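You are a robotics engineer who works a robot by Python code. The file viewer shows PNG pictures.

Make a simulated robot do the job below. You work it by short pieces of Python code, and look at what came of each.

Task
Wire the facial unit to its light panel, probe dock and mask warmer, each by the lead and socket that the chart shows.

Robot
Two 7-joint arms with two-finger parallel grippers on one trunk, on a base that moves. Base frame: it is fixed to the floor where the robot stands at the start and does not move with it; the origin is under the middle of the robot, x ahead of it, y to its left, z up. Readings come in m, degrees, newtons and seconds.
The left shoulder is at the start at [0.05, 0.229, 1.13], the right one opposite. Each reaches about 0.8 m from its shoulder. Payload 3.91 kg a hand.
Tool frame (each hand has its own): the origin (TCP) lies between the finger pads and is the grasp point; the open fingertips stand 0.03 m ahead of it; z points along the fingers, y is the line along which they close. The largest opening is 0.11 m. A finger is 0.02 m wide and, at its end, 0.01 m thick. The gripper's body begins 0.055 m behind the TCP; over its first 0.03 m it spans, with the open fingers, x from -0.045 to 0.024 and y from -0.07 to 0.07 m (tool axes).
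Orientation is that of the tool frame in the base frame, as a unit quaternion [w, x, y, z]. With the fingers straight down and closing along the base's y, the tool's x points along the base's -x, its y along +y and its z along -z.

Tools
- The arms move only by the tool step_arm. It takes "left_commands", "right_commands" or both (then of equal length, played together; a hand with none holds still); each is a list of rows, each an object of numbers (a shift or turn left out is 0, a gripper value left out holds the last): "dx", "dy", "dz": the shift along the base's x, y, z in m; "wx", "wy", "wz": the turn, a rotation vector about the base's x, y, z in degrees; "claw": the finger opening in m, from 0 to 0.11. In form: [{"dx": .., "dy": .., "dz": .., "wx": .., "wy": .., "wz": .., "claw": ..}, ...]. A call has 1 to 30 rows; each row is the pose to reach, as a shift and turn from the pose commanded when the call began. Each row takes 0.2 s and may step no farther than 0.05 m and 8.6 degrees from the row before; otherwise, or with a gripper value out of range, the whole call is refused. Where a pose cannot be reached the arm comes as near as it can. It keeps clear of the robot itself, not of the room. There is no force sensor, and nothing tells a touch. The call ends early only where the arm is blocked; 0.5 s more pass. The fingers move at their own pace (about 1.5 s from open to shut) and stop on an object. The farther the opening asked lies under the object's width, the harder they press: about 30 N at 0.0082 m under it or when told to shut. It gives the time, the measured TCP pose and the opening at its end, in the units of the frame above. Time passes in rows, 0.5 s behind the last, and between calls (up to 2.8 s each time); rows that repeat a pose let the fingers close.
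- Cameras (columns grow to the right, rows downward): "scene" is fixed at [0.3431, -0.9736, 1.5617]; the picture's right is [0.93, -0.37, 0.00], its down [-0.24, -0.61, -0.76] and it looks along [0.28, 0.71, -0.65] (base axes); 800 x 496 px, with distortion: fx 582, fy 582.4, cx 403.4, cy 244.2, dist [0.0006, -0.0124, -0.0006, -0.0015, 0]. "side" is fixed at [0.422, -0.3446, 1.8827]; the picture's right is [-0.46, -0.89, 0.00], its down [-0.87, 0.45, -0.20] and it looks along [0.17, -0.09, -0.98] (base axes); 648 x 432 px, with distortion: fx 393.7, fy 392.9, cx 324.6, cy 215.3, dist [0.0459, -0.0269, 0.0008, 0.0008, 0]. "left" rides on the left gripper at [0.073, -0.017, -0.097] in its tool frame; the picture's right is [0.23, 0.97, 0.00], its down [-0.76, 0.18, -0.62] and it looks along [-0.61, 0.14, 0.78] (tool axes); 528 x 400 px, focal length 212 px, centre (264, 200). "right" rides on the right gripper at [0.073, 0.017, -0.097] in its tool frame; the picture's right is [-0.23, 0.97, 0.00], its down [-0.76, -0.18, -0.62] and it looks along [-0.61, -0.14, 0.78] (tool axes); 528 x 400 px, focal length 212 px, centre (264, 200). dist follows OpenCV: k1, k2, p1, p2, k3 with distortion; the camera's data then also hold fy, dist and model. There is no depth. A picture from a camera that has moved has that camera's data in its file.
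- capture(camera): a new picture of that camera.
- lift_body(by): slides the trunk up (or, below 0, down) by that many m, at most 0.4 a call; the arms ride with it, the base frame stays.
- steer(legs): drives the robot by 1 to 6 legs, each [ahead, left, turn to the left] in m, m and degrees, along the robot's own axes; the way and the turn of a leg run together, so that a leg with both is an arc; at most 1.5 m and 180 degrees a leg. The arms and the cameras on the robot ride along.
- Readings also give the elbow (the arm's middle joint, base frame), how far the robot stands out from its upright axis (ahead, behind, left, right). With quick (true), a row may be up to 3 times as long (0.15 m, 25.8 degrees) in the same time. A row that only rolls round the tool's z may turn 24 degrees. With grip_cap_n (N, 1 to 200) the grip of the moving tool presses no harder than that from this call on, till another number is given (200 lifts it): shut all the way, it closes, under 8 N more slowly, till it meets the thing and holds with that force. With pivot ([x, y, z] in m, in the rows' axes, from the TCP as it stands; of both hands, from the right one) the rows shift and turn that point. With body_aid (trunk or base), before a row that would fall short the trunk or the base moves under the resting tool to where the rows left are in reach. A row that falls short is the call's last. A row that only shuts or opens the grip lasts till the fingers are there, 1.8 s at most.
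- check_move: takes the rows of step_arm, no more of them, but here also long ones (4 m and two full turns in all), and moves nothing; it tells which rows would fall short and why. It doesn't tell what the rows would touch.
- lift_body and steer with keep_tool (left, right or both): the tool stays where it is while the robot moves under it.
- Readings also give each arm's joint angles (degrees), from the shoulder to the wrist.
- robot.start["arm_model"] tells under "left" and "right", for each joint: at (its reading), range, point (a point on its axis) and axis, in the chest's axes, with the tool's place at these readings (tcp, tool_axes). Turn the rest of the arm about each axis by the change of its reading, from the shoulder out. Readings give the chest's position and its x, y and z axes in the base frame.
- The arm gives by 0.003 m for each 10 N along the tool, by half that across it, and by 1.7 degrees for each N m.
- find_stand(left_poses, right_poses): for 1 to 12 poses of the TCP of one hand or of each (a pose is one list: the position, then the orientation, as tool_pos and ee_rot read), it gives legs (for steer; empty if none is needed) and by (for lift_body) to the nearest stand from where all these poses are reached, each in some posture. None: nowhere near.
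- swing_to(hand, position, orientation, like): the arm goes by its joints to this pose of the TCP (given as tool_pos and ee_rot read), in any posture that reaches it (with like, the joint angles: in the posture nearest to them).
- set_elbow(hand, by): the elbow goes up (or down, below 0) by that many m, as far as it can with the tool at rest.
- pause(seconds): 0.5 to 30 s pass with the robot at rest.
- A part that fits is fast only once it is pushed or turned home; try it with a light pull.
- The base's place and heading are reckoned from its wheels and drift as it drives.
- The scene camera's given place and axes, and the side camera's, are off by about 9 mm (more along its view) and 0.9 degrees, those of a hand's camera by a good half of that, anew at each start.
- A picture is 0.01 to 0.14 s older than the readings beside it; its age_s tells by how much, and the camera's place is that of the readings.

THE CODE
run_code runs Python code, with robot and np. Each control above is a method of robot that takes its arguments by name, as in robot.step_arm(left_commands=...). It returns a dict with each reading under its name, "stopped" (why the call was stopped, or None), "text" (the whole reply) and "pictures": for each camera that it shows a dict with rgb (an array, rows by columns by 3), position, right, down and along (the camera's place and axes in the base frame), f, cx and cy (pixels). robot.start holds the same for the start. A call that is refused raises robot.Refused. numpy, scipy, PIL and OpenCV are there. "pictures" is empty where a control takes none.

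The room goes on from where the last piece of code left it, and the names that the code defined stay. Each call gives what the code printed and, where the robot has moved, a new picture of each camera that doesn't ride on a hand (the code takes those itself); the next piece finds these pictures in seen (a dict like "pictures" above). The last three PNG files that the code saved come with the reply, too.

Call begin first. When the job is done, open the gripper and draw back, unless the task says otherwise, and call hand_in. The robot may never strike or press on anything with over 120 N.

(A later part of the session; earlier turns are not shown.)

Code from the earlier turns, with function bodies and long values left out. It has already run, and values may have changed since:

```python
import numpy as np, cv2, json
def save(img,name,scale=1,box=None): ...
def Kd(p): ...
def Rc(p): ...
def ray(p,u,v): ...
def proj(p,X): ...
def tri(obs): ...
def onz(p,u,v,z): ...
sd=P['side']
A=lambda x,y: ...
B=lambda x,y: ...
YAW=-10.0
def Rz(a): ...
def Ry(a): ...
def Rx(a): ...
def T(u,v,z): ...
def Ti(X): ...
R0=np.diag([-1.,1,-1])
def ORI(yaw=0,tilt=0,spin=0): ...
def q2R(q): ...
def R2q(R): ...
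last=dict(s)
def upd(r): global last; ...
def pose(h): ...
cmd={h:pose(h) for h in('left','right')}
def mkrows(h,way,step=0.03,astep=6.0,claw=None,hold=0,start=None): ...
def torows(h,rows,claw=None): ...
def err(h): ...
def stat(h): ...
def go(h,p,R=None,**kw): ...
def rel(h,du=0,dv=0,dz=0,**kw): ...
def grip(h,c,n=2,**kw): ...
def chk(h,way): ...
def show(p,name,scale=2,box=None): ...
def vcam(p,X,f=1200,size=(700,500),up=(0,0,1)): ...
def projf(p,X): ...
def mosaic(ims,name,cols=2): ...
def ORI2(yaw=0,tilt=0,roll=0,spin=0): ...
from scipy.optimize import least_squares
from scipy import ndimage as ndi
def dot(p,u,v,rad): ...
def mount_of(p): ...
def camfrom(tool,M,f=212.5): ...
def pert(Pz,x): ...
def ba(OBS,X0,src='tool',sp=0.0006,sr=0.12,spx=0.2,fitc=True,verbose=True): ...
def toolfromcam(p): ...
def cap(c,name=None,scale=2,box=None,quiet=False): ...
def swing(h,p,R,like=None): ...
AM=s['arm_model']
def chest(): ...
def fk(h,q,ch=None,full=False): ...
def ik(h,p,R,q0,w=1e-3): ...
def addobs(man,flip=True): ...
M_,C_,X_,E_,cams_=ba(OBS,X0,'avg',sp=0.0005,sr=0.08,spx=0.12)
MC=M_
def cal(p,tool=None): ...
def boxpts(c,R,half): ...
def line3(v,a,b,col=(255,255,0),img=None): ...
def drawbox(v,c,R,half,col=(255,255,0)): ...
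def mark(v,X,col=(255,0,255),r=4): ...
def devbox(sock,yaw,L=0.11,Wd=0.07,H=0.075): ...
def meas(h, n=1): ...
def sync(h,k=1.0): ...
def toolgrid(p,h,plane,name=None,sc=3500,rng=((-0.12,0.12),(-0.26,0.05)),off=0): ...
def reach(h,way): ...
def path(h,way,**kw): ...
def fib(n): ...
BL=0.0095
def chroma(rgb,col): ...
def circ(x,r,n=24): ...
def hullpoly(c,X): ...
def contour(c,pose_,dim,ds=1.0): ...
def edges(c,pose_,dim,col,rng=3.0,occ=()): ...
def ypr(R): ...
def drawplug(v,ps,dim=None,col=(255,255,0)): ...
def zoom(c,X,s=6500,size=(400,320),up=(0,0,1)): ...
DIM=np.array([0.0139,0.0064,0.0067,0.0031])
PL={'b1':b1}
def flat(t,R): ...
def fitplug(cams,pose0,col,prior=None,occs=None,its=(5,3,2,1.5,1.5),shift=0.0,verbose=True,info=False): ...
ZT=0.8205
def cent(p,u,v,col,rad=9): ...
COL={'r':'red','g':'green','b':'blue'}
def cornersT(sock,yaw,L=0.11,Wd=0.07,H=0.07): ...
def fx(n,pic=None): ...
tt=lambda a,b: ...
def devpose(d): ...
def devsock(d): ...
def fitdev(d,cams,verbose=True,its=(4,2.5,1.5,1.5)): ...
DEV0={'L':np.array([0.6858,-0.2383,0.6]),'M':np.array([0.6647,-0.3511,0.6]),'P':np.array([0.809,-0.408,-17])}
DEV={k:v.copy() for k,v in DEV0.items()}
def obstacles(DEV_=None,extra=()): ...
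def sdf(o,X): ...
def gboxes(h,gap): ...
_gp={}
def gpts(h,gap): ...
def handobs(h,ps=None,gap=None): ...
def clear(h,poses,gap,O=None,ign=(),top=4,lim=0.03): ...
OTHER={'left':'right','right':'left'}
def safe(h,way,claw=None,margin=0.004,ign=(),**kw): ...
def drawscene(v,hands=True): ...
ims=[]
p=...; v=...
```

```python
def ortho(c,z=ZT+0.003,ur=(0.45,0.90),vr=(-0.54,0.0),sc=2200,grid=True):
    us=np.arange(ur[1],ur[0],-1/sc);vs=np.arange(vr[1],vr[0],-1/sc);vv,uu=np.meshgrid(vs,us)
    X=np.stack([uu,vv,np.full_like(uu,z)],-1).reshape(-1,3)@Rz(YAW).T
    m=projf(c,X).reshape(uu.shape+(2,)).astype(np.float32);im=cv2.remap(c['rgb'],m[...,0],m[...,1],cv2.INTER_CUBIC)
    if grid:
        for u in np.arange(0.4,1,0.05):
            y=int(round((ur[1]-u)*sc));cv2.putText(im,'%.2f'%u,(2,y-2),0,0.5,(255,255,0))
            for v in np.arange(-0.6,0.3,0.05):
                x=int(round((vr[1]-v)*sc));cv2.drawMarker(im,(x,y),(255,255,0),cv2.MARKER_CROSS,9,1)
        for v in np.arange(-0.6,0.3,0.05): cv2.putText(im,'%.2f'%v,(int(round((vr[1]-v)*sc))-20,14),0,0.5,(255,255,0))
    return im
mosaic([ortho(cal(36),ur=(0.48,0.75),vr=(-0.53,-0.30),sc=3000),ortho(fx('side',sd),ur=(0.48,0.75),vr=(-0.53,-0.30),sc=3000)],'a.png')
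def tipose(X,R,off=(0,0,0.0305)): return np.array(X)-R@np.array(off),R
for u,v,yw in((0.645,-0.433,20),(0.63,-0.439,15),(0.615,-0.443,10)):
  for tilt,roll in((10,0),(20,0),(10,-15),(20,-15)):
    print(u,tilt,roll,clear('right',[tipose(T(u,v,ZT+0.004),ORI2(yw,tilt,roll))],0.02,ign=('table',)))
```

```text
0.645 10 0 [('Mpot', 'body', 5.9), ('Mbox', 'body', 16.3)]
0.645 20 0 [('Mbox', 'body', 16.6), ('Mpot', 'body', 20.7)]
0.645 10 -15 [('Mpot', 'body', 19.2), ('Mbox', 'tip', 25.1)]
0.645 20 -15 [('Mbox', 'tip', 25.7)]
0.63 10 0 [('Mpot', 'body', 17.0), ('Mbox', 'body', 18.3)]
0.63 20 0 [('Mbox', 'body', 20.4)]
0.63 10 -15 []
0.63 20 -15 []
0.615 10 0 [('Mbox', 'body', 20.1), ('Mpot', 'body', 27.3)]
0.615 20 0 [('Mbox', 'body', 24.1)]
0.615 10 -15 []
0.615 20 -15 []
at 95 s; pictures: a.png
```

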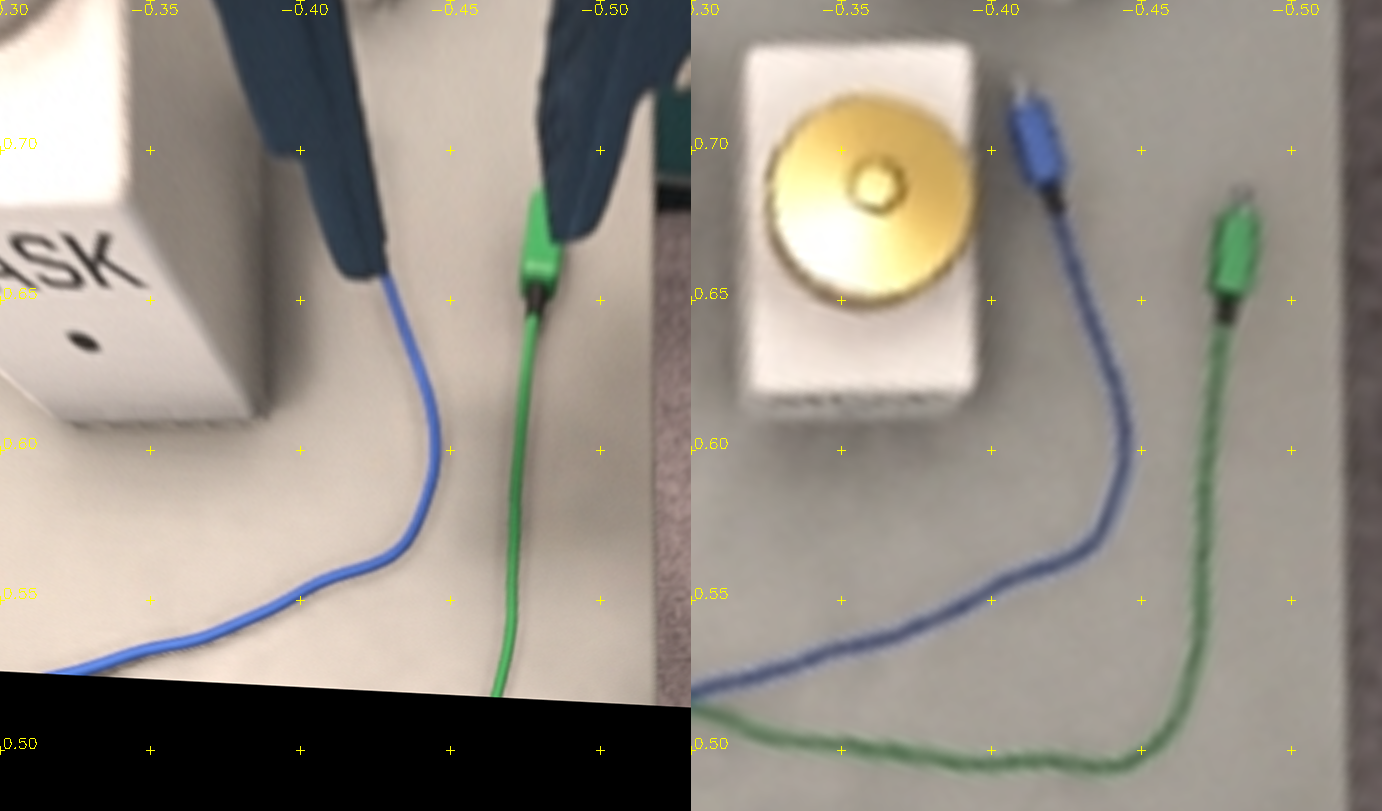

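```python
R=ORI2(18,10);Xp=T(0.632,-0.4382,ZT+0.0026)
safe('right',[tipose(Xp+[0,0,0.025],R)],claw=0.018,ign=('table',));sync('right')
safe('right',[tipose(Xp,R)],ign=('table',),step=0.008)
p=cap('right');v=zoom(cal(p),Xp,7000,(700,600));save(v['rgb'],'a.png')
```

```text
clear [('Mpot', 'body', 17.7), ('Mpot', 'body', 17.7), ('Mbox', 'finger', 19.7), ('Mbox', 'finger', 25.4)]
right uvz [ 0.626  -0.4425  0.8784] err mm [-1.  -2.7  0.3] deg [ 0.23  0.05 -0.15] gap 0.0176 q [86.7, 34.5, -98.2, 82.3, -96.4, 70.8, -148.7] elb [ 0.38  -0.661  1.118] chz 1.1396
sync right [-1.5 -2.7 -0.2] [ 0.24  0.03 -0.1 ]
clear [('Mbox', 'body', 17.1), ('Mpot', 'body', 17.7)]
right uvz [ 0.6272 -0.4393  0.8534] err mm [0.2 0.6 0.3] deg [ 0.23  0.05 -0.15] gap 0.0176 q [84.2, 33.3, -99.0, 80.5, -97.9, 68.3, -148.6] elb [ 0.387 -0.65   1.108] chz 1.1396
pic 38 right
at 97 s; pictures: scene, side, a.png
```

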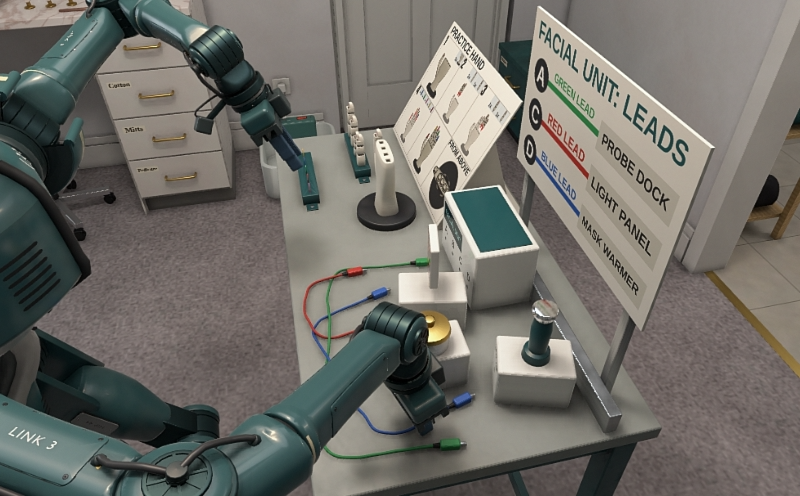

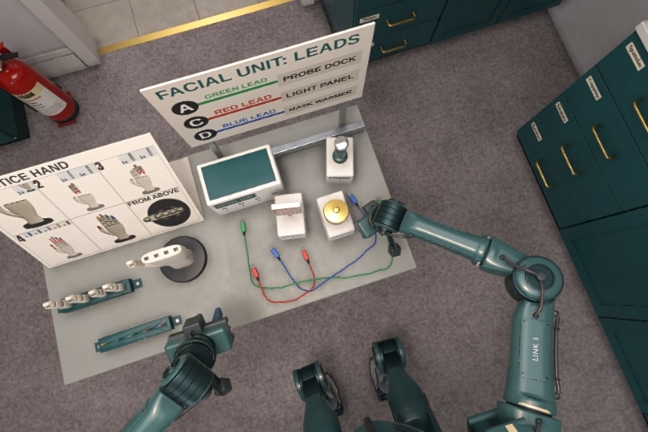

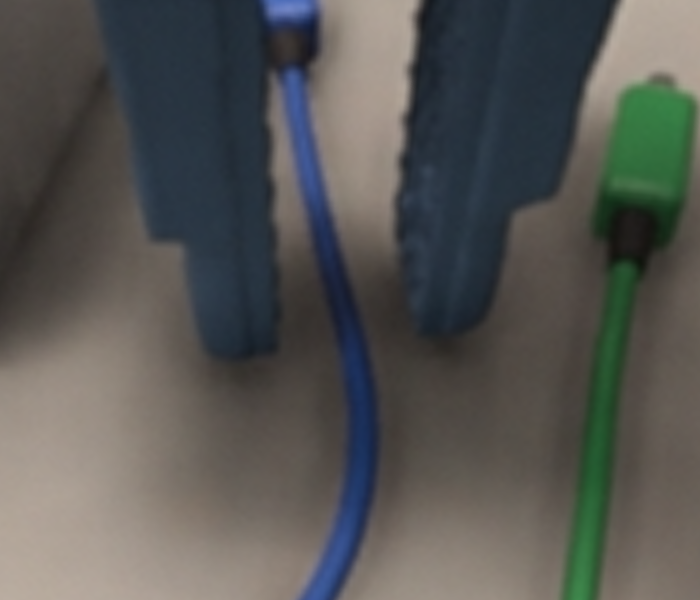

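```python
grip('right',0.0,grip_cap_n=12)
safe('right',[tipose(Xp+[0,0,0.003],R),tipose(T(0.562,-0.440,ZT+0.005),ORI2(3,10))],ign=('table',),step=0.008,astep=3)
p=cap('right','a.png')
```

```text
right gap 0.0029
clear [('Mpot', 'body', 17.7), ('Mbox', 'body', 20.0)]
right uvz [ 0.5567 -0.4397  0.8587] err mm [0.  0.6 3.2] deg [-0.18 -0.25  0.19] gap 0.0029 q [85.1, 40.6, -100.7, 100.5, -105.3, 71.9, -120.0] elb [ 0.366 -0.689  1.11 ] chz 1.1396
pic 39 right
at 102 s; pictures: scene, side, a.png
```

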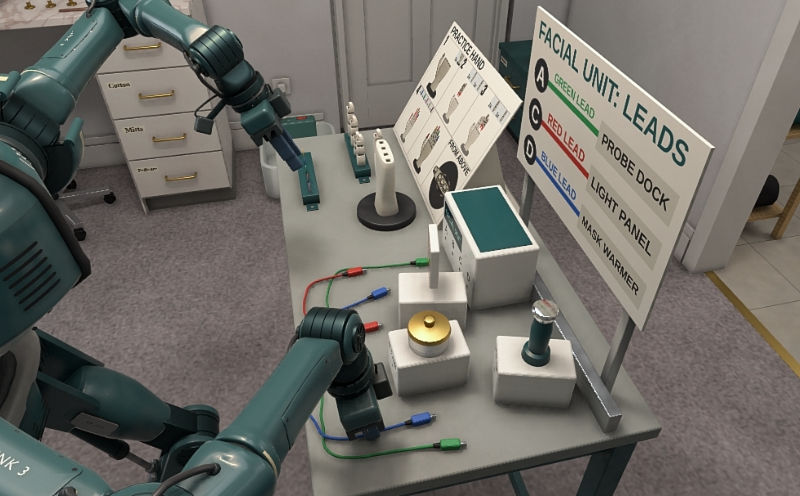

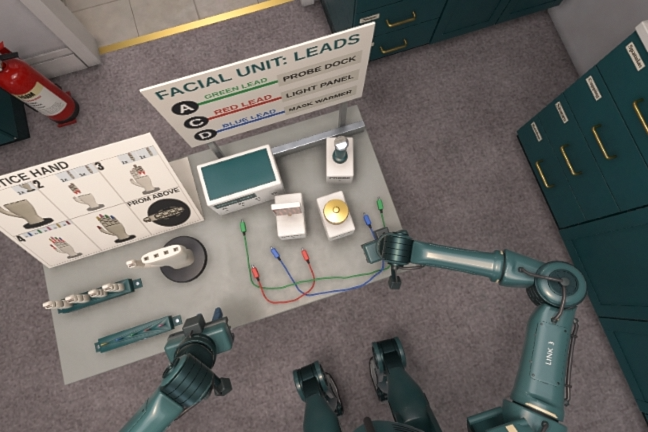

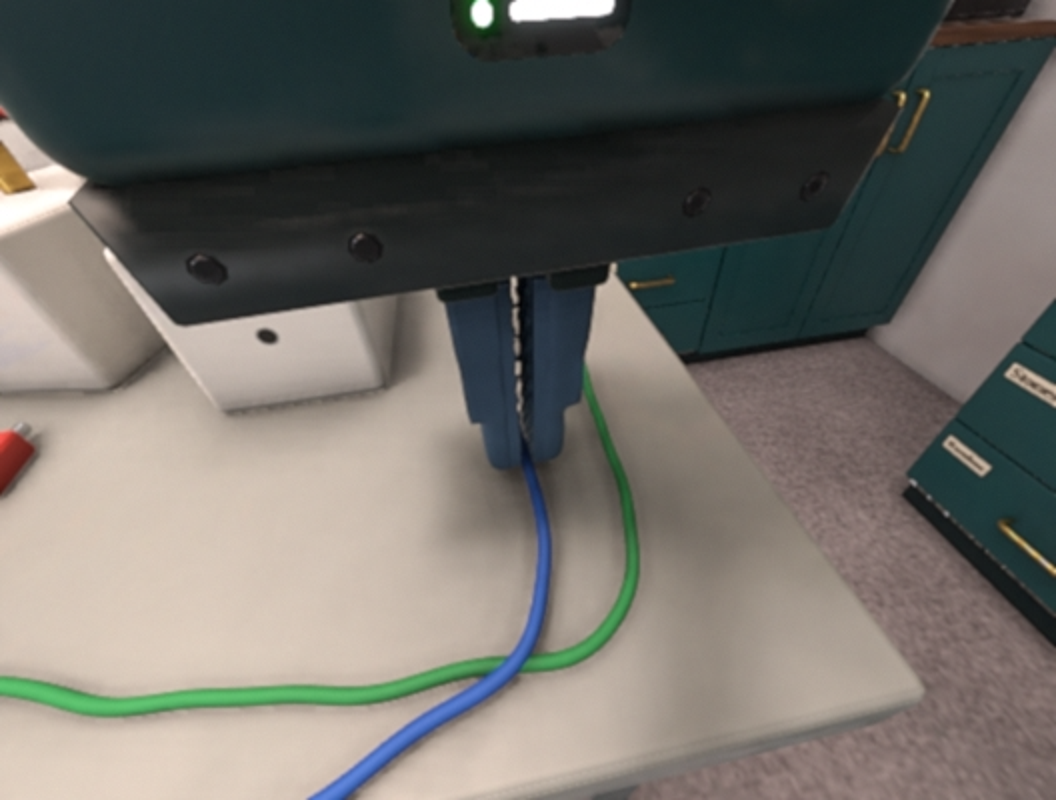

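```python
rel('right',dz=-0.003,quiet=True);grip('right',0.018,grip_cap_n=200)
rel('right',dz=0.04,step=0.015,quiet=True)
safe('right',[(T(0.60,-0.46,0.90),ORI2(5,15))],claw=0.08);pa=cap('right')
safe('right',[(T(0.61,-0.49,0.91),ORI2(35,15))],claw=0.11);pb=cap('right')
ps=fitplug([cal(pa),cal(pb)],(T(0.634,-0.436,0.827),Rz(YAW+5)),'blue',prior=flat,shift=1.0,its=(10,8,5,3,2,1.5));print(Ti(ps[0]),ypr(ps[1]))
ims=[]
for p in(pa,pb):
    v=zoom(cal(p),ps[0],6000,(600,500));drawplug(v,ps);ims.append(v['rgb'])
mosaic(ims,'a.png');PL['b2']=ps
```

```text
right gap 0.0182
clear [('Mbox', 'finger', 16.3)]
right uvz [ 0.6032 -0.4589  0.9024] err mm [3.2 1.1 2.4] deg [-0.06  0.05  0.14] gap 0.0796 q [88.6, 41.6, -97.4, 95.4, -103.6, 72.2, -128.8] elb [ 0.359 -0.691  1.133] chz 1.1396
pic 40 right
clear [('Mbox', 'tip', 9.0), ('Mbox', 'finger', 20.8)]
right uvz [ 0.6096 -0.4891  0.9107] err mm [-0.4  0.9  0.7] deg [ 0.02 -0.06 -0.18] gap 0.1097 q [89.5, 46.7, -96.8, 91.2, -93.1, 67.9, -169.8] elb [ 0.341 -0.712  1.133] chz 1.1376
pic 41 right
fit blue n [71, 66] med px 0.139 sd [1.04 0.71 0.66 0.91 0.89 0.66] shift [[-0.3, 0.8], [0.7, -0.7]]
[ 0.6334 -0.4327  0.8269] [ 5.2 -0.1 -0.1]
at 107 s; pictures: scene, side, a.png
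```

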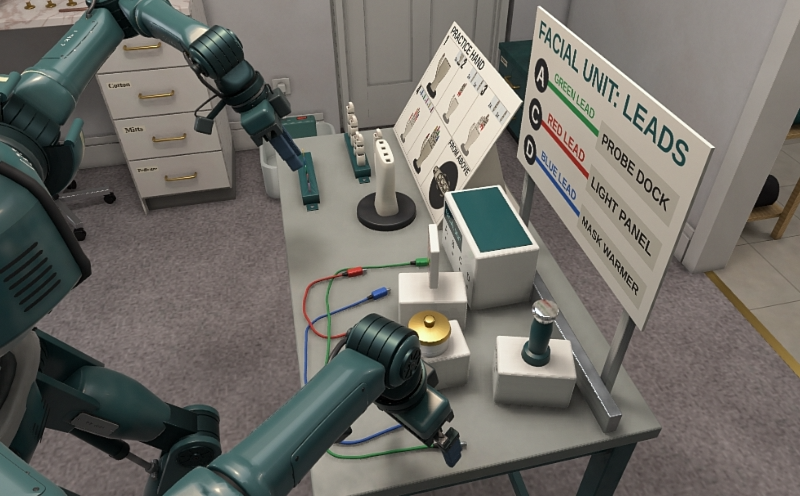

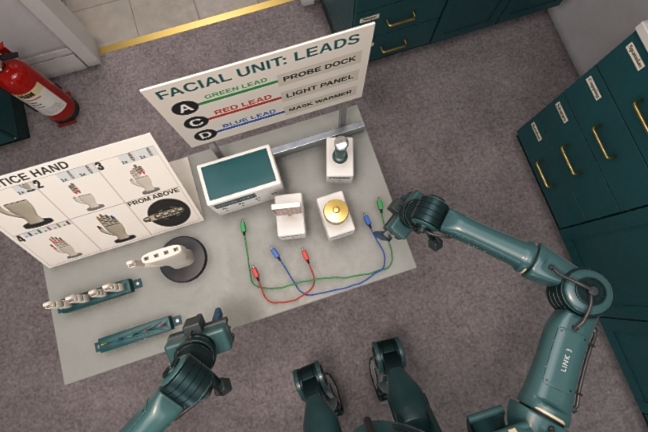

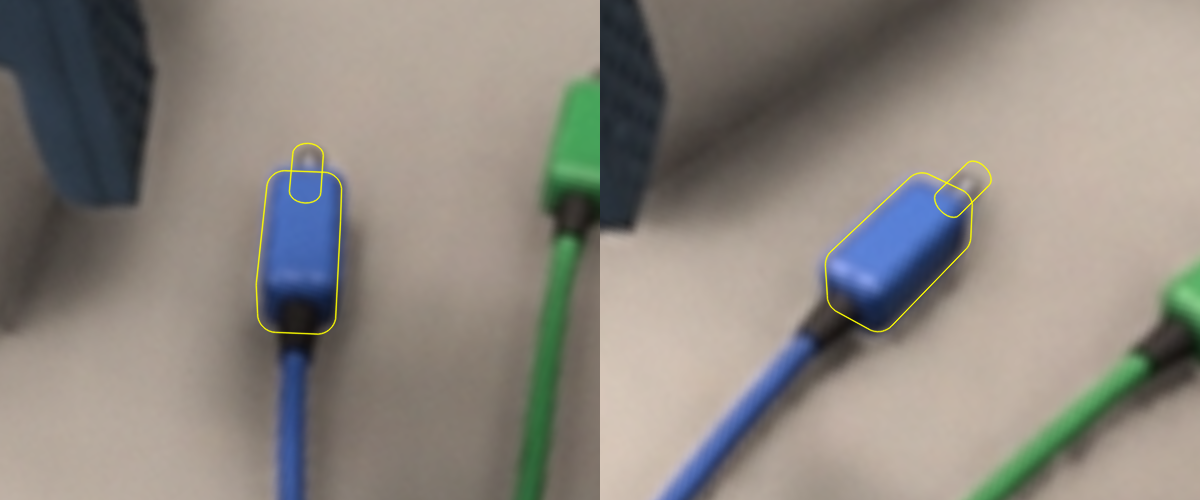

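```python
def grasp_pose(ps,tilt,back=0.001,clr=0.001):
    yw=ypr(ps[1])[0];R=ORI2(yw,tilt);ax=Rz(YAW+yw)[:,0];X=ps[0]+back*ax;X[2]=ZT+clr+0.0095*np.sin(np.radians(tilt))
    return tipose(X,R)
def fingerocc(p,c,front_of=None):
    # outlines of the gripper parts of both hands that could hide a plug
    occ=[]
    for h in cmd:
        ps=p['avg'] if h==p['cam'] else p['tools'][h]
        for o in handobs(h,ps,p['read'][h+'_finger_gap']):
            if not any(a in o[0] for a in('tip','finger')): continue
            Pp=boxpts(o[2],o[3],o[4])
            if ((Pp-c['position'])@Rc(c))[:,2].min()<0.01: continue
            if front_of is not None and np.linalg.norm(o[2]-c['position'])>np.linalg.norm(front_of-c['position'])+0.004: continue
            occ.append(hullpoly(c,Pp))
    return occ
def look_plug(h,key,name='a.png',its=(6,4,2,1.5)):
    p=cap(h,quiet=True);c=cal(p)
    ps=fitplug([c],PL[key],COL[key[0]],prior=lambda t,R:[flat(t,R)[0]*3]+flat(t,R)[1:],its=its,occs=[fingerocc(p,c,PL[key][0])])
    print(key,Ti(ps[0]),ypr(ps[1]),'in tool mm',np.round(p['avg'][1].T@(ps[0]-p['avg'][0])*1e3,1))
    v=zoom(c,ps[0],8000,(700,600));drawplug(v,ps);save(v['rgb'],name);return p,ps
safe('right',[(T(0.60,-0.52,0.96),ORI2(20,15)),(T(0.58,-0.68,1.0),ORI2(10,15,-15))])
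G=grasp_pose(PL['b2'],20)
print(clear('left',[G],0.028))
safe('left',[(T(0.53,-0.25,1.02),ORI2(0,20)),(T(0.58,-0.435,0.95),G[1]),(G[0]+[0,0,0.025],G[1])],claw=0.028);sync('left')
p,ps=look_plug('left','b2')
```

```text
clear []
Traceback (most recent call last):
  File "code36", line 22, in <module>
    safe('right',[(T(0.60,-0.52,0.96),ORI2(20,15)),(T(0.58,-0.68,1.0),ORI2(10,15,-15))])
    ~~~~^^^^^^^^^^^^^^^^^^^^^^^^^^^^^^^^^^^^^^^^^^^^^^^^^^^^^^^^^^^^^^^^^^^^^^^^^^^^^^^^
  File "code29", line 83, in safe
    return path(h,way,claw=claw,**kw)
  File "code24", line 21, in path
    if not ok: raise RuntimeError('not in reach: '+t)
               ^^^^^^^^^^^^^^^^^^^^^^^^^^^^^^^^^^^^^^
RuntimeError: not in reach: right hand would fall short: row 6 (row 6: joint 7 at its end (1 is at the shoulder); short by 0.018 m and 2.0 degrees; another posture of the arm reaches the last pose; with body_aid the robot looks for a place from which the rows are in reach)
at 107 s; pictures: scene, side
```

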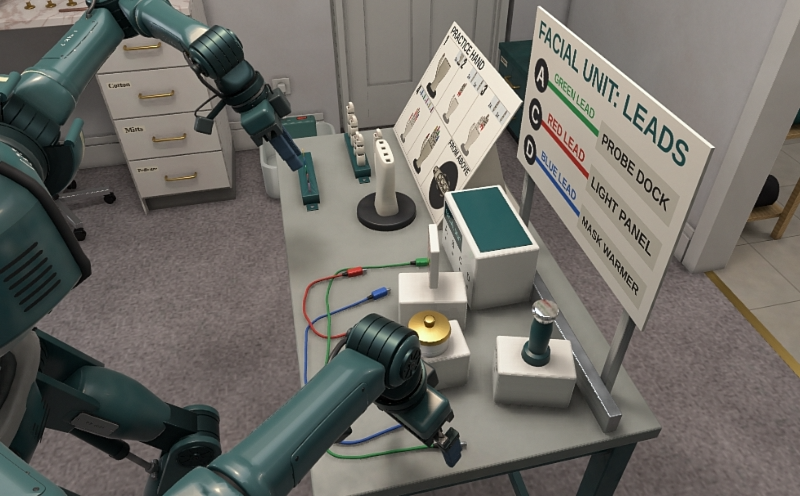

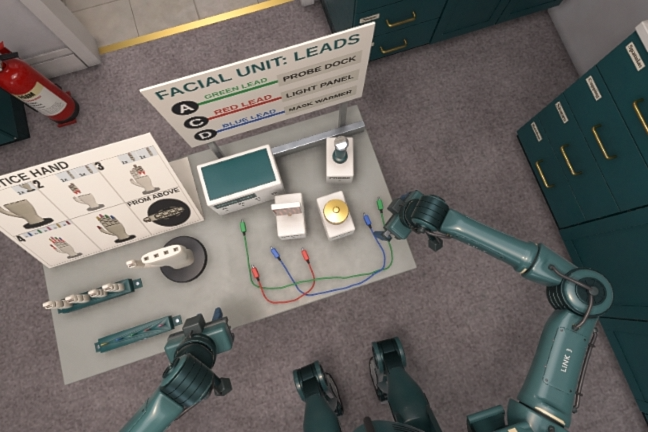

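```python
safe('right',[(T(0.60,-0.52,0.96),ORI2(10,15)),(T(0.60,-0.68,1.0),ORI2(-30,5,-15))])
G=grasp_pose(PL['b2'],20)
print(clear('left',[G],0.028))
safe('left',[(T(0.53,-0.25,1.02),ORI2(0,20)),(T(0.58,-0.435,0.95),G[1]),(G[0]+[0,0,0.025],G[1])],claw=0.028);sync('left')
p,ps=look_plug('left','b2')
```

```text
clear []
right uvz [ 0.6014 -0.6793  1.0019] err mm [1.4 0.7 1.9] deg [0.03 0.02 0.03] gap 0.1097 q [95.0, 64.2, -89.3, 78.9, -81.7, 81.5, -134.8] elb [ 0.268 -0.77   1.156] chz 1.1422
[('table', 'tip', 0.7), ('Mpot', 'body', 15.0), ('Mbox', 'body', 15.6)]
clear [('Mbox', 'finger', 15.0), ('Mpot', 'body', 15.0), ('Mpot', 'body', 15.0), ('Mbox', 'finger', 16.1)]
Traceback (most recent call last):
  File "code37", line 5, in <module>
    safe('left',[(T(0.53,-0.25,1.02),ORI2(0,20)),(T(0.58,-0.435,0.95),G[1]),(G[0]+[0,0,0.025],G[1])],claw=0.028);sync('left')
    ~~~~^^^^^^^^^^^^^^^^^^^^^^^^^^^^^^^^^^^^^^^^^^^^^^^^^^^^^^^^^^^^^^^^^^^^^^^^^^^^^^^^^^^^^^^^^^^^^^^^^^^^^^^^
  File "code29", line 83, in safe
    return path(h,way,claw=claw,**kw)
  File "code24", line 21, in path
    if not ok: raise RuntimeError('not in reach: '+t)
               ^^^^^^^^^^^^^^^^^^^^^^^^^^^^^^^^^^^^^^
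RuntimeError: not in reach: left hand would fall short: row 12 (row 12: joint 2 at its end (1 is at the shoulder); short by 0.027 m and 0.0 degrees; no clear posture reaches the last pose from here; it does with the base 0.1 m ahead and 0.0 to the left; it does with the tool turned by [-11.0, -10.0, -4.0] degrees about the base axes; with body_aid the robot looks for a place from which the rows are in reach)
at 110 s; pictures: scene, side
```

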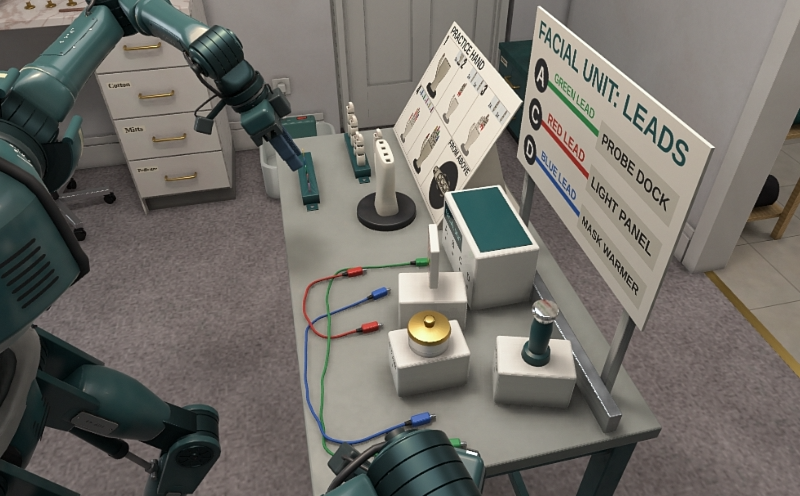

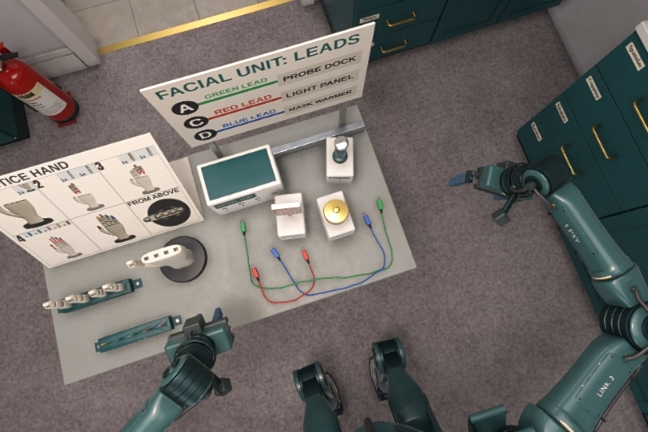

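```python
safe('right',[(T(0.58,-0.46,0.95),G[1]),(G[0]+[0,0,0.025],G[1])],claw=0.028);sync('right')
p,ps=look_plug('right','b2')
```

```text
clear [('Mbox', 'tip', -19.6), ('Mpot', 'finger', 6.4), ('Mpot', 'body', 15.0), ('Mbox', 'finger', 16.1)]
Traceback (most recent call last):
  File "code38", line 2, in <module>
    safe('right',[(T(0.58,-0.46,0.95),G[1]),(G[0]+[0,0,0.025],G[1])],claw=0.028);sync('right')
    ~~~~^^^^^^^^^^^^^^^^^^^^^^^^^^^^^^^^^^^^^^^^^^^^^^^^^^^^^^^^^^^^^^^^^^^^^^^^
  File "code29", line 82, in safe
    if cl and cl[0][2]<margin*1e3: raise RuntimeError('too close')
                                   ^^^^^^^^^^^^^^^^^^^^^^^^^^^^^^^
RuntimeError: too close
at 110 s; pictures: none, as the robot has not moved
```

```python
grip('right',0.028)
safe('right',[(T(0.58,-0.46,0.95),G[1]),(G[0]+[0,0,0.025],G[1])]);sync('right')
p,ps=look_plug('right','b2')
```

```text
right gap 0.0285
clear [('Mpot', 'body', 15.0), ('Mbox', 'finger', 15.8), ('table', 'tip', 25.7)]
right uvz [ 0.6238 -0.4333  0.8808] err mm [-0.2  0.3  2.4] deg [-0.1  -0.18  0.24] gap 0.0285 q [84.7, 36.8, -98.2, 91.4, -111.3, 66.5, -125.1] elb [ 0.376 -0.67   1.12 ] chz 1.145
sync right [-0.4  0.4  1.5] [-0.09 -0.17  0.18]
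fit blue n [84] med px 0.126 sd [0.35 0.1  0.23 0.89 0.93 0.61] shift [[0.0, 0.0]]
b2 [ 0.6332 -0.433   0.8268] [ 5.2  0.1 -0.2] in tool mm [ 9.2 -0.6 53.2]
at 114 s; pictures: scene, side, a.png
```

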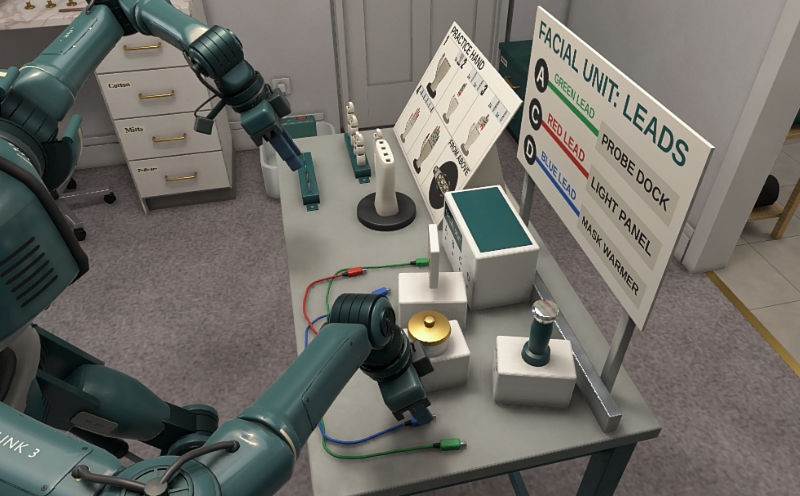

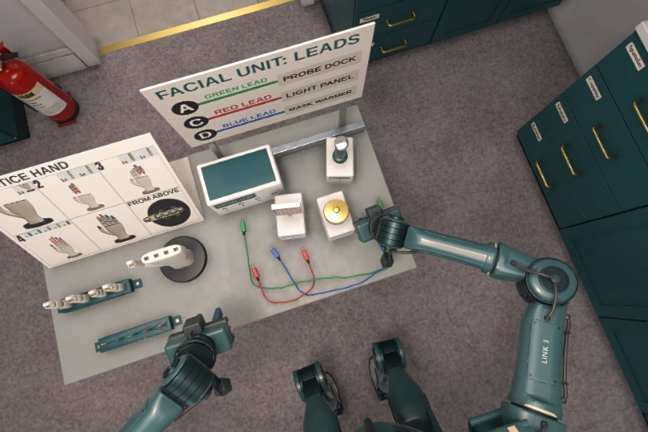

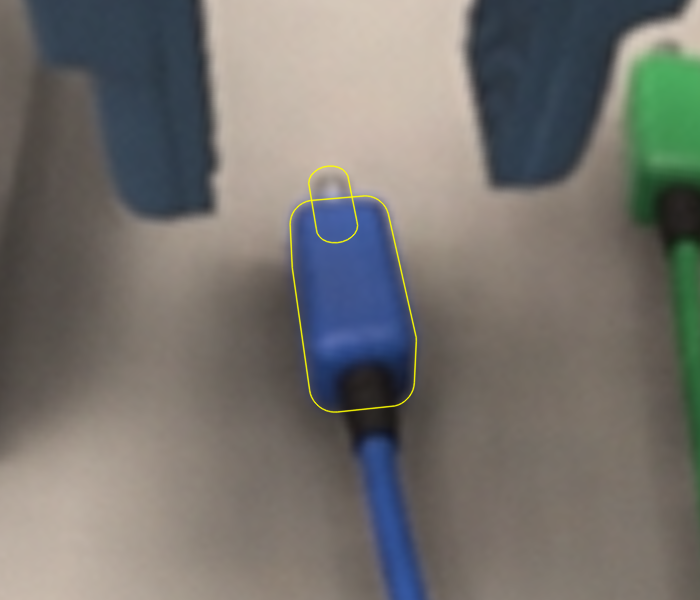

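```python
PL['b2']=ps;G=grasp_pose(ps,20)
safe('right',[G],ign=('table',),step=0.008)
p0,ps0=look_plug('right','b2','a.png')
print('want in tool',G[1].T@(ps[0]-G[0])*1e3)
grip('right',0.0,grip_cap_n=200)
p1,ps1=look_plug('right','b2','b.png')
```

```text
clear [('Mpot', 'body', 15.3), ('Mbox', 'finger', 15.6)]
right uvz [ 0.6256 -0.4325  0.8524] err mm [ 1.8  1.3 -1. ] deg [-0.06 -0.18  0.01] gap 0.0285 q [82.1, 35.8, -99.2, 89.6, -113.6, 64.0, -124.5] elb [ 0.376 -0.665  1.106] chz 1.145
fit blue n [88] med px 0.217 sd [0.38 0.1  0.23 0.87 0.86 0.58] shift [[0.0, 0.0]]
b2 [ 0.6333 -0.4332  0.8268] [ 4.9  0.  -0.2] in tool mm [ 1.5 -1.4 26.9]
want in tool [ 0.2354  0.     28.223 ]
right gap 0.0119
fit blue n [17] med px 0.181 sd [0.5  1.06 0.23 0.99 0.94 6.61] shift [[0.0, 0.0]]
b2 [ 0.6336 -0.4328  0.8268] [-1.8  0.2  0.1] in tool mm [ 1.1 -1.1 27.3]
at 117 s; pictures: scene, side, a.png, b.png
```

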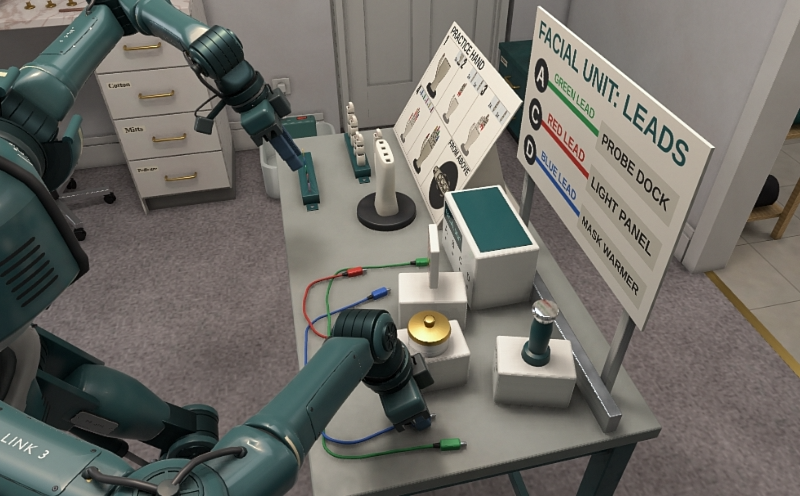

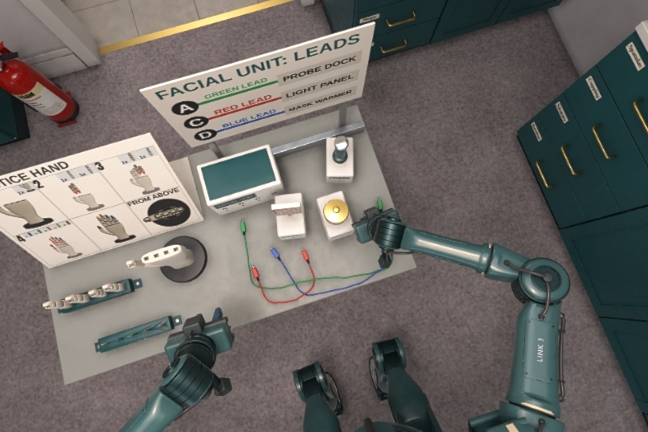

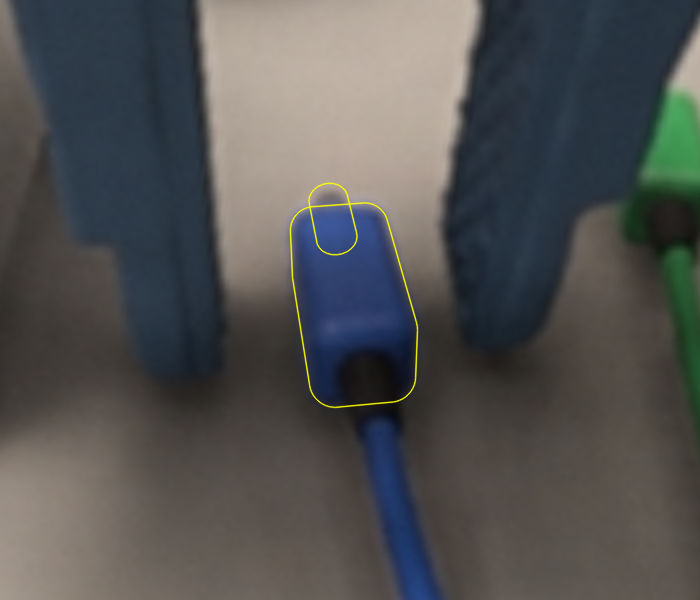

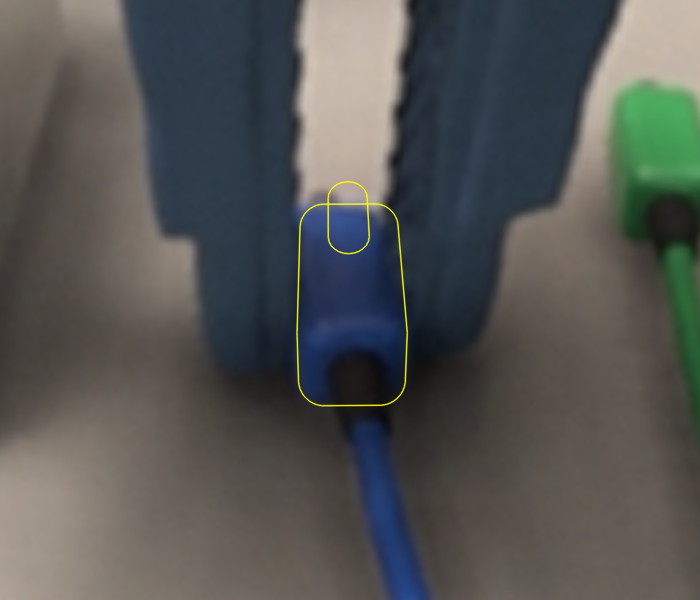

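```python
TIP=DIM[0]+BL
def Rplug_in_tool(tilt): return ORI2(0,tilt).T@Rz(YAW)
HOLD={'right':(np.array([0.0012,0,0.0272]),Rplug_in_tool(20))}
def plugR(yaw,roll=0): return Rz(YAW+yaw)@Rx(-roll)
def hand_for(h,sock,yaw,gap,roll=0,off=(0,0)):
    # gap: barrel tip to the face (negative = inside); off: left, up
    Rp=plugR(yaw,roll);Ry_=Rz(YAW+yaw);c=np.array(sock)+Ry_@np.array([-gap-TIP,off[0],off[1]])
    R=Rp@HOLD[h][1].T;return c-R@HOLD[h][0],R
def plug_world(h,tool): return tool[0]+tool[1]@HOLD[h][0],tool[1]@HOLD[h][1]
SM=X_['M'].copy()
Hh=hand_for('right',SM,0.7,0.02)
rel('right',dz=0.02,step=0.008,quiet=True)
safe('right',[(np.array(hand_for('right',SM,3,0.025,off=(-0.075,0))[0]),cmd['right'][1]),Hh],step=0.015);sync('right')
def visible(o_,X,O):
    S=o_+(X-o_)*np.linspace(0.03,0.985,80)[:,None]
    return min(sdf(o,S).min() for o in O if np.linalg.norm(o[2]-X)-np.linalg.norm(o[4])<0.4)
def find_watch(h,X,axis,n=4000,gap=0.11,seed=0,keep=6,extraO=(),want=None):
    rs=np.random.RandomState(seed);O=obstacles(extra=handobs(OTHER[h]))+list(extraO);Mx=MC[h];out=[];sg=1 if h=='left' else -1
    rg=np.array(AM[h]['range'])
    for i in range(n):
        R=ORI2(rs.uniform(-60,60),rs.uniform(-35,50),sg*rs.uniform(0,85),sg*rs.choice([0,0,1])*rs.uniform(-120,0))
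        u,v=rs.uniform(120,410),rs.uniform(40,200);d=rs.uniform(0.15,0.30)
        dr=R@Mx[1]@np.array([(u-264)/212.5,(v-200)/212.5,1]);dr/=np.linalg.norm(dr)
        if dr[2]>-0.05: continue
        sc_=d/0.2+2.0*abs(dr@axis)+1.5*abs(dr[2]) if want is None else d/0.2+3*np.linalg.norm(dr-want)
        o_=X-dr*d;t=o_-R@Mx[0];out.append((sc_,t,R,o_,d,dr))
    out.sort(key=lambda a:a[0]);res=[];qc=np.array(last[h+'_joint angles'])
    for sc_,t,R,o_,d,dr in out:
        if t[2]<ZT+0.03 or o_[2]<ZT+0.05: continue
        own=[o for o in handobs(h,(t,R),gap) if 'cam' not in o[0]]
        if visible(o_,X,own)<0.006 or visible(o_,X,[o for o in O if 'tip' not in o[0]])<0.001: continue
        cl=clear(h,[(t,R)],gap,O,lim=1)
        if cl[0][2]<18 or min([c[2] for c in cl if '_' in c[0]]+[99])<35: continue
        q,e=ik(h,t,R,qc)
        if e>0.5 or np.min(np.minimum(q-rg[:,0],rg[:,1]-q))<4: continue
        res.append((t,R,q));print(round(sc_,2),'tcp',Ti(t),'dir',np.round(Ti(dr),2),'d',round(d,3),cl[0],np.round(q))
        if len(res)>=keep: break
    return res
Ws=find_watch('left',SM-T(0.015,0,0),T(1,0,0))
```

```text
clear [('Mpot', 'body', 21.5), ('table', 'tip', 21.6), ('Mbox', 'finger', 22.5)]
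right uvz [ 0.5604 -0.3507  0.884 ] err mm [2.3 1.6 1.8] deg [0.2  0.15 0.14] gap 0.0119 q [84.1, 28.7, -98.5, 102.2, -117.3, 74.9, -102.1] elb [ 0.398 -0.633  1.114] chz 1.1477
sync right [1.2 1.6 1.1] [0.21 0.14 0.16]
2.17 tcp [ 0.5786 -0.1486  0.8656] dir [ 0.09 -0.93 -0.37] d 0.288 ('table', 'bbox', 21.9) [ 59.  53. -87.  93. -28.  22. -89.]
2.26 tcp [ 0.5851 -0.1467  0.8789] dir [ 0.09 -0.91 -0.41] d 0.293 ('table', 'tip', 27.4) [  60.   51.  -85.   88.  -27.   31. -104.]
2.32 tcp [ 0.6013 -0.2065  0.9121] dir [ 0.08 -0.81 -0.59] d 0.256 ('Lpanel', 'tip', 23.2) [  64.   42.  -83.   83.  -35.   38. -108.]
2.45 tcp [ 0.6039 -0.1962  0.919 ] dir [ 0.08 -0.68 -0.73] d 0.24 ('Lbox', 'tip', 21.1) [  73.   44.  -87.  104. -118.   38.   -5.]
2.45 tcp [ 0.618  -0.1806  0.9414] dir [ 0.05 -0.81 -0.58] d 0.294 ('Lpanel', 'bbox', 35.7) [  81.   25.  -87.   55.  -52.   83. -168.]
2.47 tcp [ 0.6128 -0.2648  0.9584] dir [ 0.1 -0.7 -0.7] d 0.242 ('Lpanel', 'bbox', 19.8) [  71.   23.  -76.   60.  -42.   68. -156.]
at 120 s; pictures: scene, side
```

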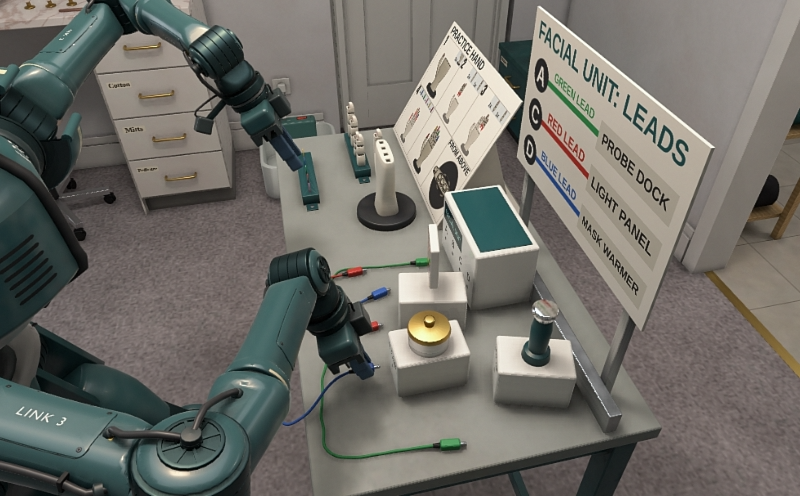

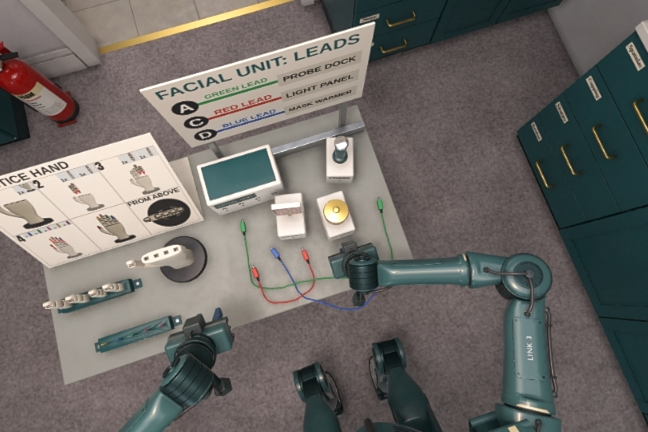

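```python
want=T(0.3,-0.83,-0.47);want/=np.linalg.norm(want)
Ws=find_watch('left',SM-T(0.012,0,0),T(1,0,0),n=25000,want=want,gap=0.09,keep=8)
```

```text
1.27 tcp [ 0.5503 -0.2389  0.8746] dir [ 0.35 -0.81 -0.47] d 0.224 ('table', 'bbox', 21.0) [ 50.  45. -83. 103. -53.  -2. -72.]
1.3 tcp [ 0.5366 -0.2332  0.8734] dir [ 0.25 -0.82 -0.51] d 0.222 ('table', 'bbox', 27.8) [ 62.  43. -89.  91. -32.  33. -94.]
1.32 tcp [ 0.5454 -0.1908  0.8714] dir [ 0.28 -0.82 -0.49] d 0.246 ('table', 'tip', 20.7) [  93.   42. -129.  117.   -5.  -32.  -74.]
1.33 tcp [ 0.5463 -0.2459  0.8721] dir [ 0.3  -0.78 -0.55] d 0.21 ('table', 'tip', 25.3) [ 66.  43. -95.  99. -46.  12. -75.]
1.33 tcp [ 0.6246 -0.2072  0.9118] dir [ 0.25 -0.84 -0.48] d 0.235 ('Lbox', 'tip', 18.8) [  48.   39.  -63.   85.  -47.   28. -145.]
1.34 tcp [ 0.6062 -0.2008  0.9016] dir [ 0.34 -0.83 -0.44] d 0.236 ('table', 'tip', 18.1) [  77.   42.  -95.   91.  -70.   31. -141.]
1.35 tcp [ 0.5939 -0.1745  0.8938] dir [ 0.31 -0.81 -0.5 ] d 0.25 ('table', 'tip', 22.4) [  80.   48. -115.  106.  -45.  -20.  -95.]
1.35 tcp [ 0.606  -0.2001  0.9115] dir [ 0.31 -0.8  -0.51] d 0.242 ('Lbox', 'tip', 24.8) [  90.   34. -103.   89.  -80.   48. -143.]
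at 120 s; pictures: none, as the robot has not moved
```

```python
t,R,q=Ws[7];print(ypr(R@R0.T))
grip('left',0.09)
safe('left',[(t+T(-0.04,0.04,0.07),R),(t,R)]);sync('left')
pw=cap('left');ph=cap('right')
def views(ph,pw,h,X,name='a.png',s=9000,size=(760,640),sock=None,draw=True):
    ims=[]
    for p in(ph,pw):
        if p is None: continue
        c=p if 'along' in p and 'tool' not in p else cal(p);v=zoom(c,X,s,size)
        if draw:
            drawplug(v,plug_world(h,ph['avg']))
            if sock is not None: mark(v,sock)
        ims.append(v['rgb'])
    mosaic(ims,name)
views(ph,pw,'right',SM-T(0.02,0,0),sock=SM);views(ph,pw,'right',SM-T(0.02,0,0),'b.png',draw=False)
```

```text
[ -9.5  16.2 -25.6]
left gap 0.0894
clear [('Lbox', 'tip', 24.7)]
left uvz [ 0.6066 -0.2022  0.9131] err mm [ 0.6 -2.2  1.6] deg [ 0.43  0.33 -0.11] gap 0.0894 q [93.0, 32.7, -107.4, 88.0, -76.5, 46.2, -143.9] elb [0.391 0.111 1.158] chz 1.1504
sync left [ 1.1 -1.9  1.5] [ 0.41  0.33 -0.1 ]
pic 48 left
pic 49 right
at 124 s; pictures: scene, side, a.png, b.png
```

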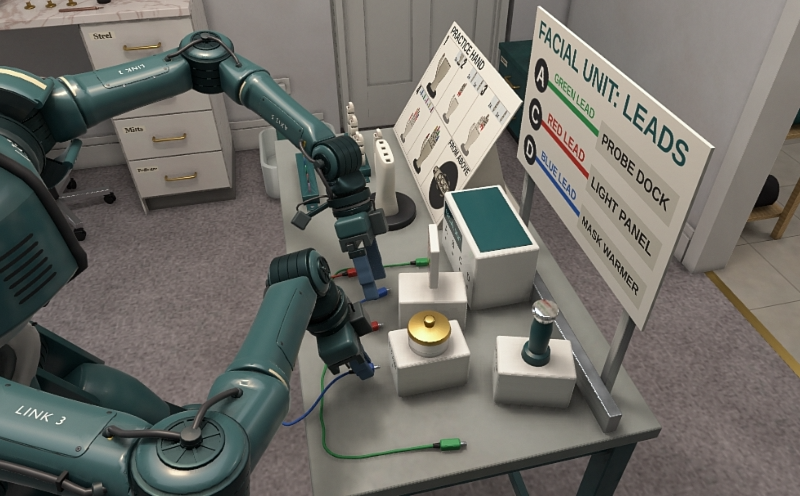

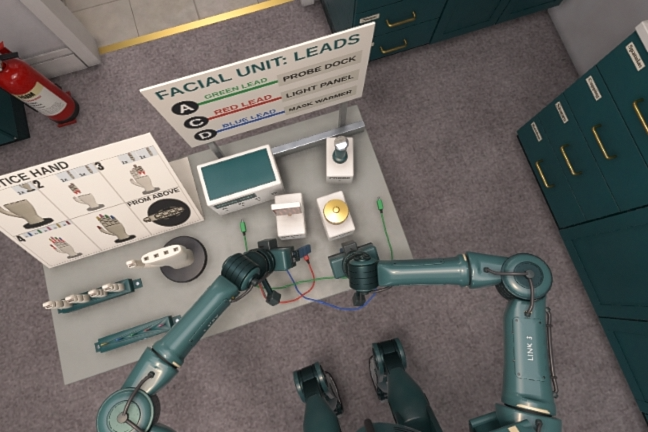

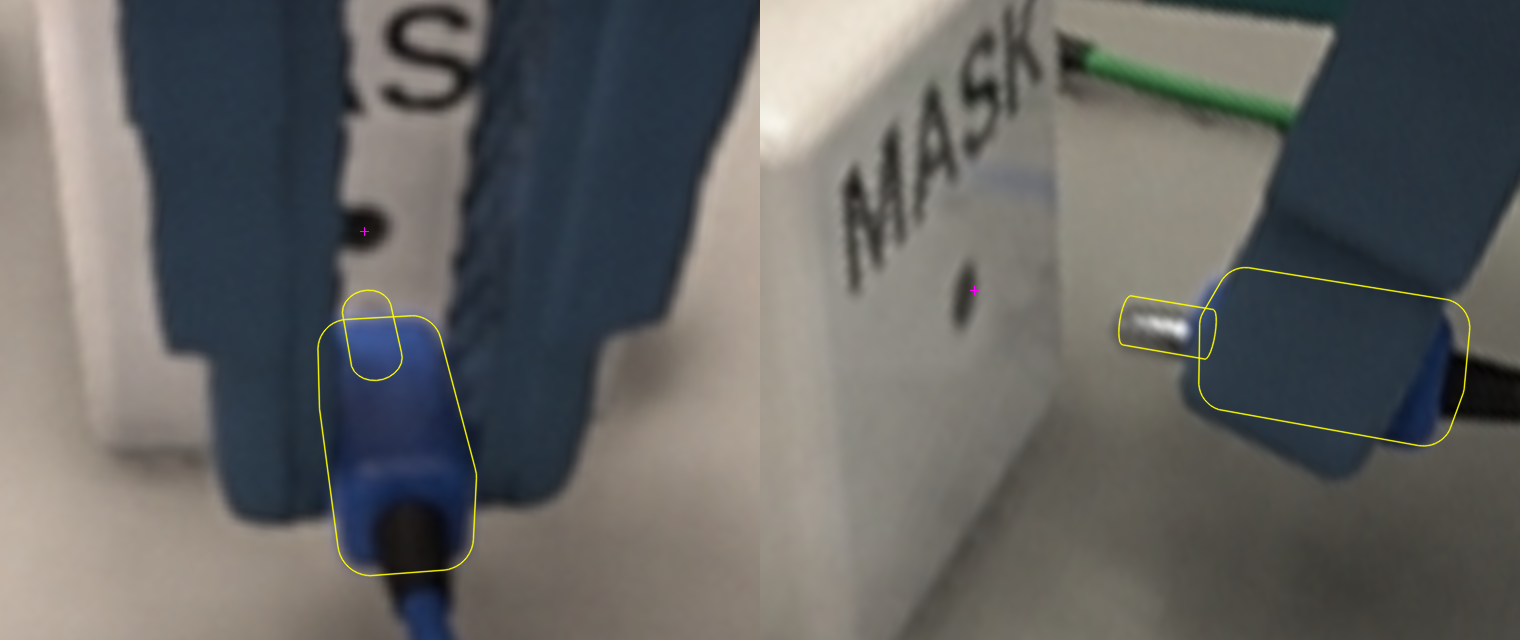

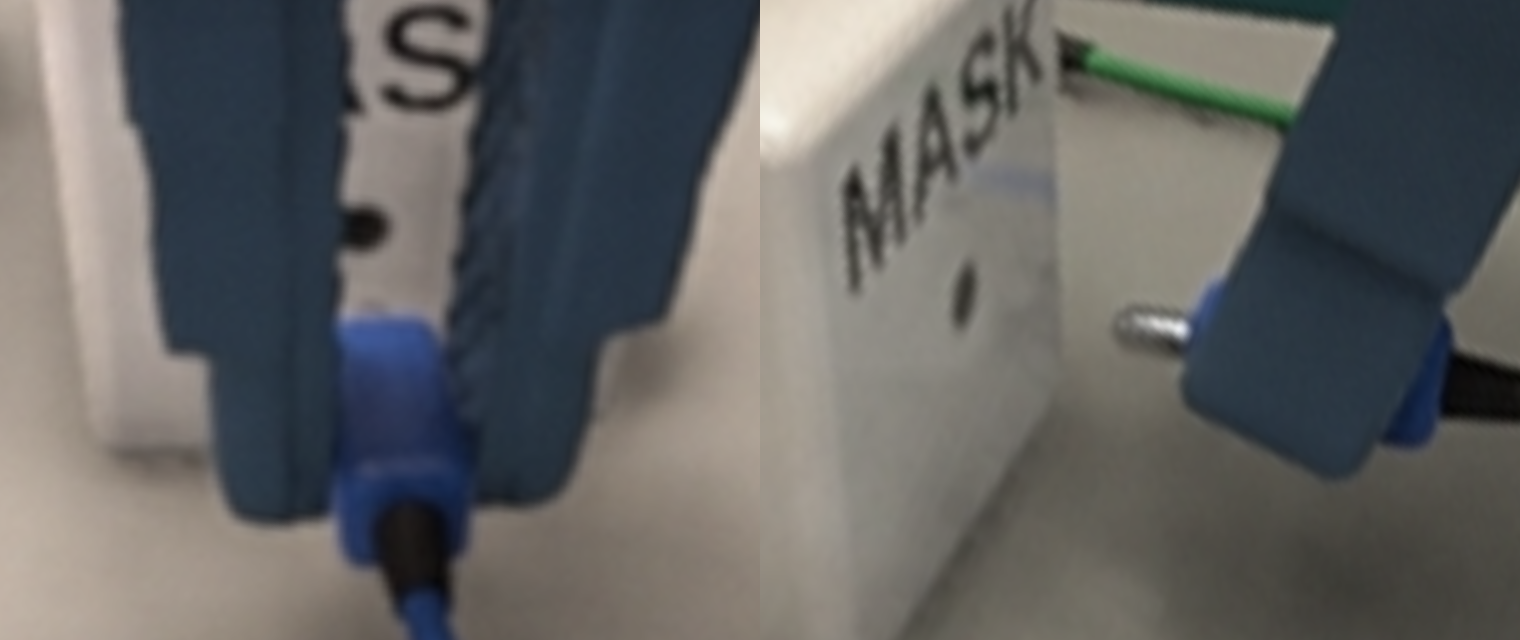

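```python
def tipoff(h,tool,sock,yaw):
    t,R=plug_world(h,tool);d=(t+R[:,0]*TIP-sock)@Rz(YAW+yaw);return np.round(d*1e3,2)
print(tipoff('right',ph['avg'],SM,0.7),tipoff('right',cmd['right'],SM,0.7))
go('right',*hand_for('right',SM,0.7,0.004),step=0.004,hold=2)
pw=cap('left');ph=cap('right');print(tipoff('right',ph['avg'],SM,0.7))
views(ph,pw,'right',SM-T(0.008,0,0),sock=SM,s=16000);views(ph,pw,'right',SM-T(0.008,0,0),'b.png',draw=False,s=16000)
```

```text
[-18.86   1.63   0.6 ] [-18.82   1.77   0.98]
right uvz [ 0.5745 -0.3521  0.8819] err mm [ 0.4  0.  -0.3] deg [ 0.17  0.13 -0.34] gap 0.0119 q [83.8, 27.9, -98.4, 98.6, -116.7, 73.9, -104.2] elb [ 0.397 -0.625  1.116] chz 1.1504
pic 50 left
pic 51 right
[-4.27 -0.19 -0.2 ]
at 125 s; pictures: scene, side, a.png, b.png
```

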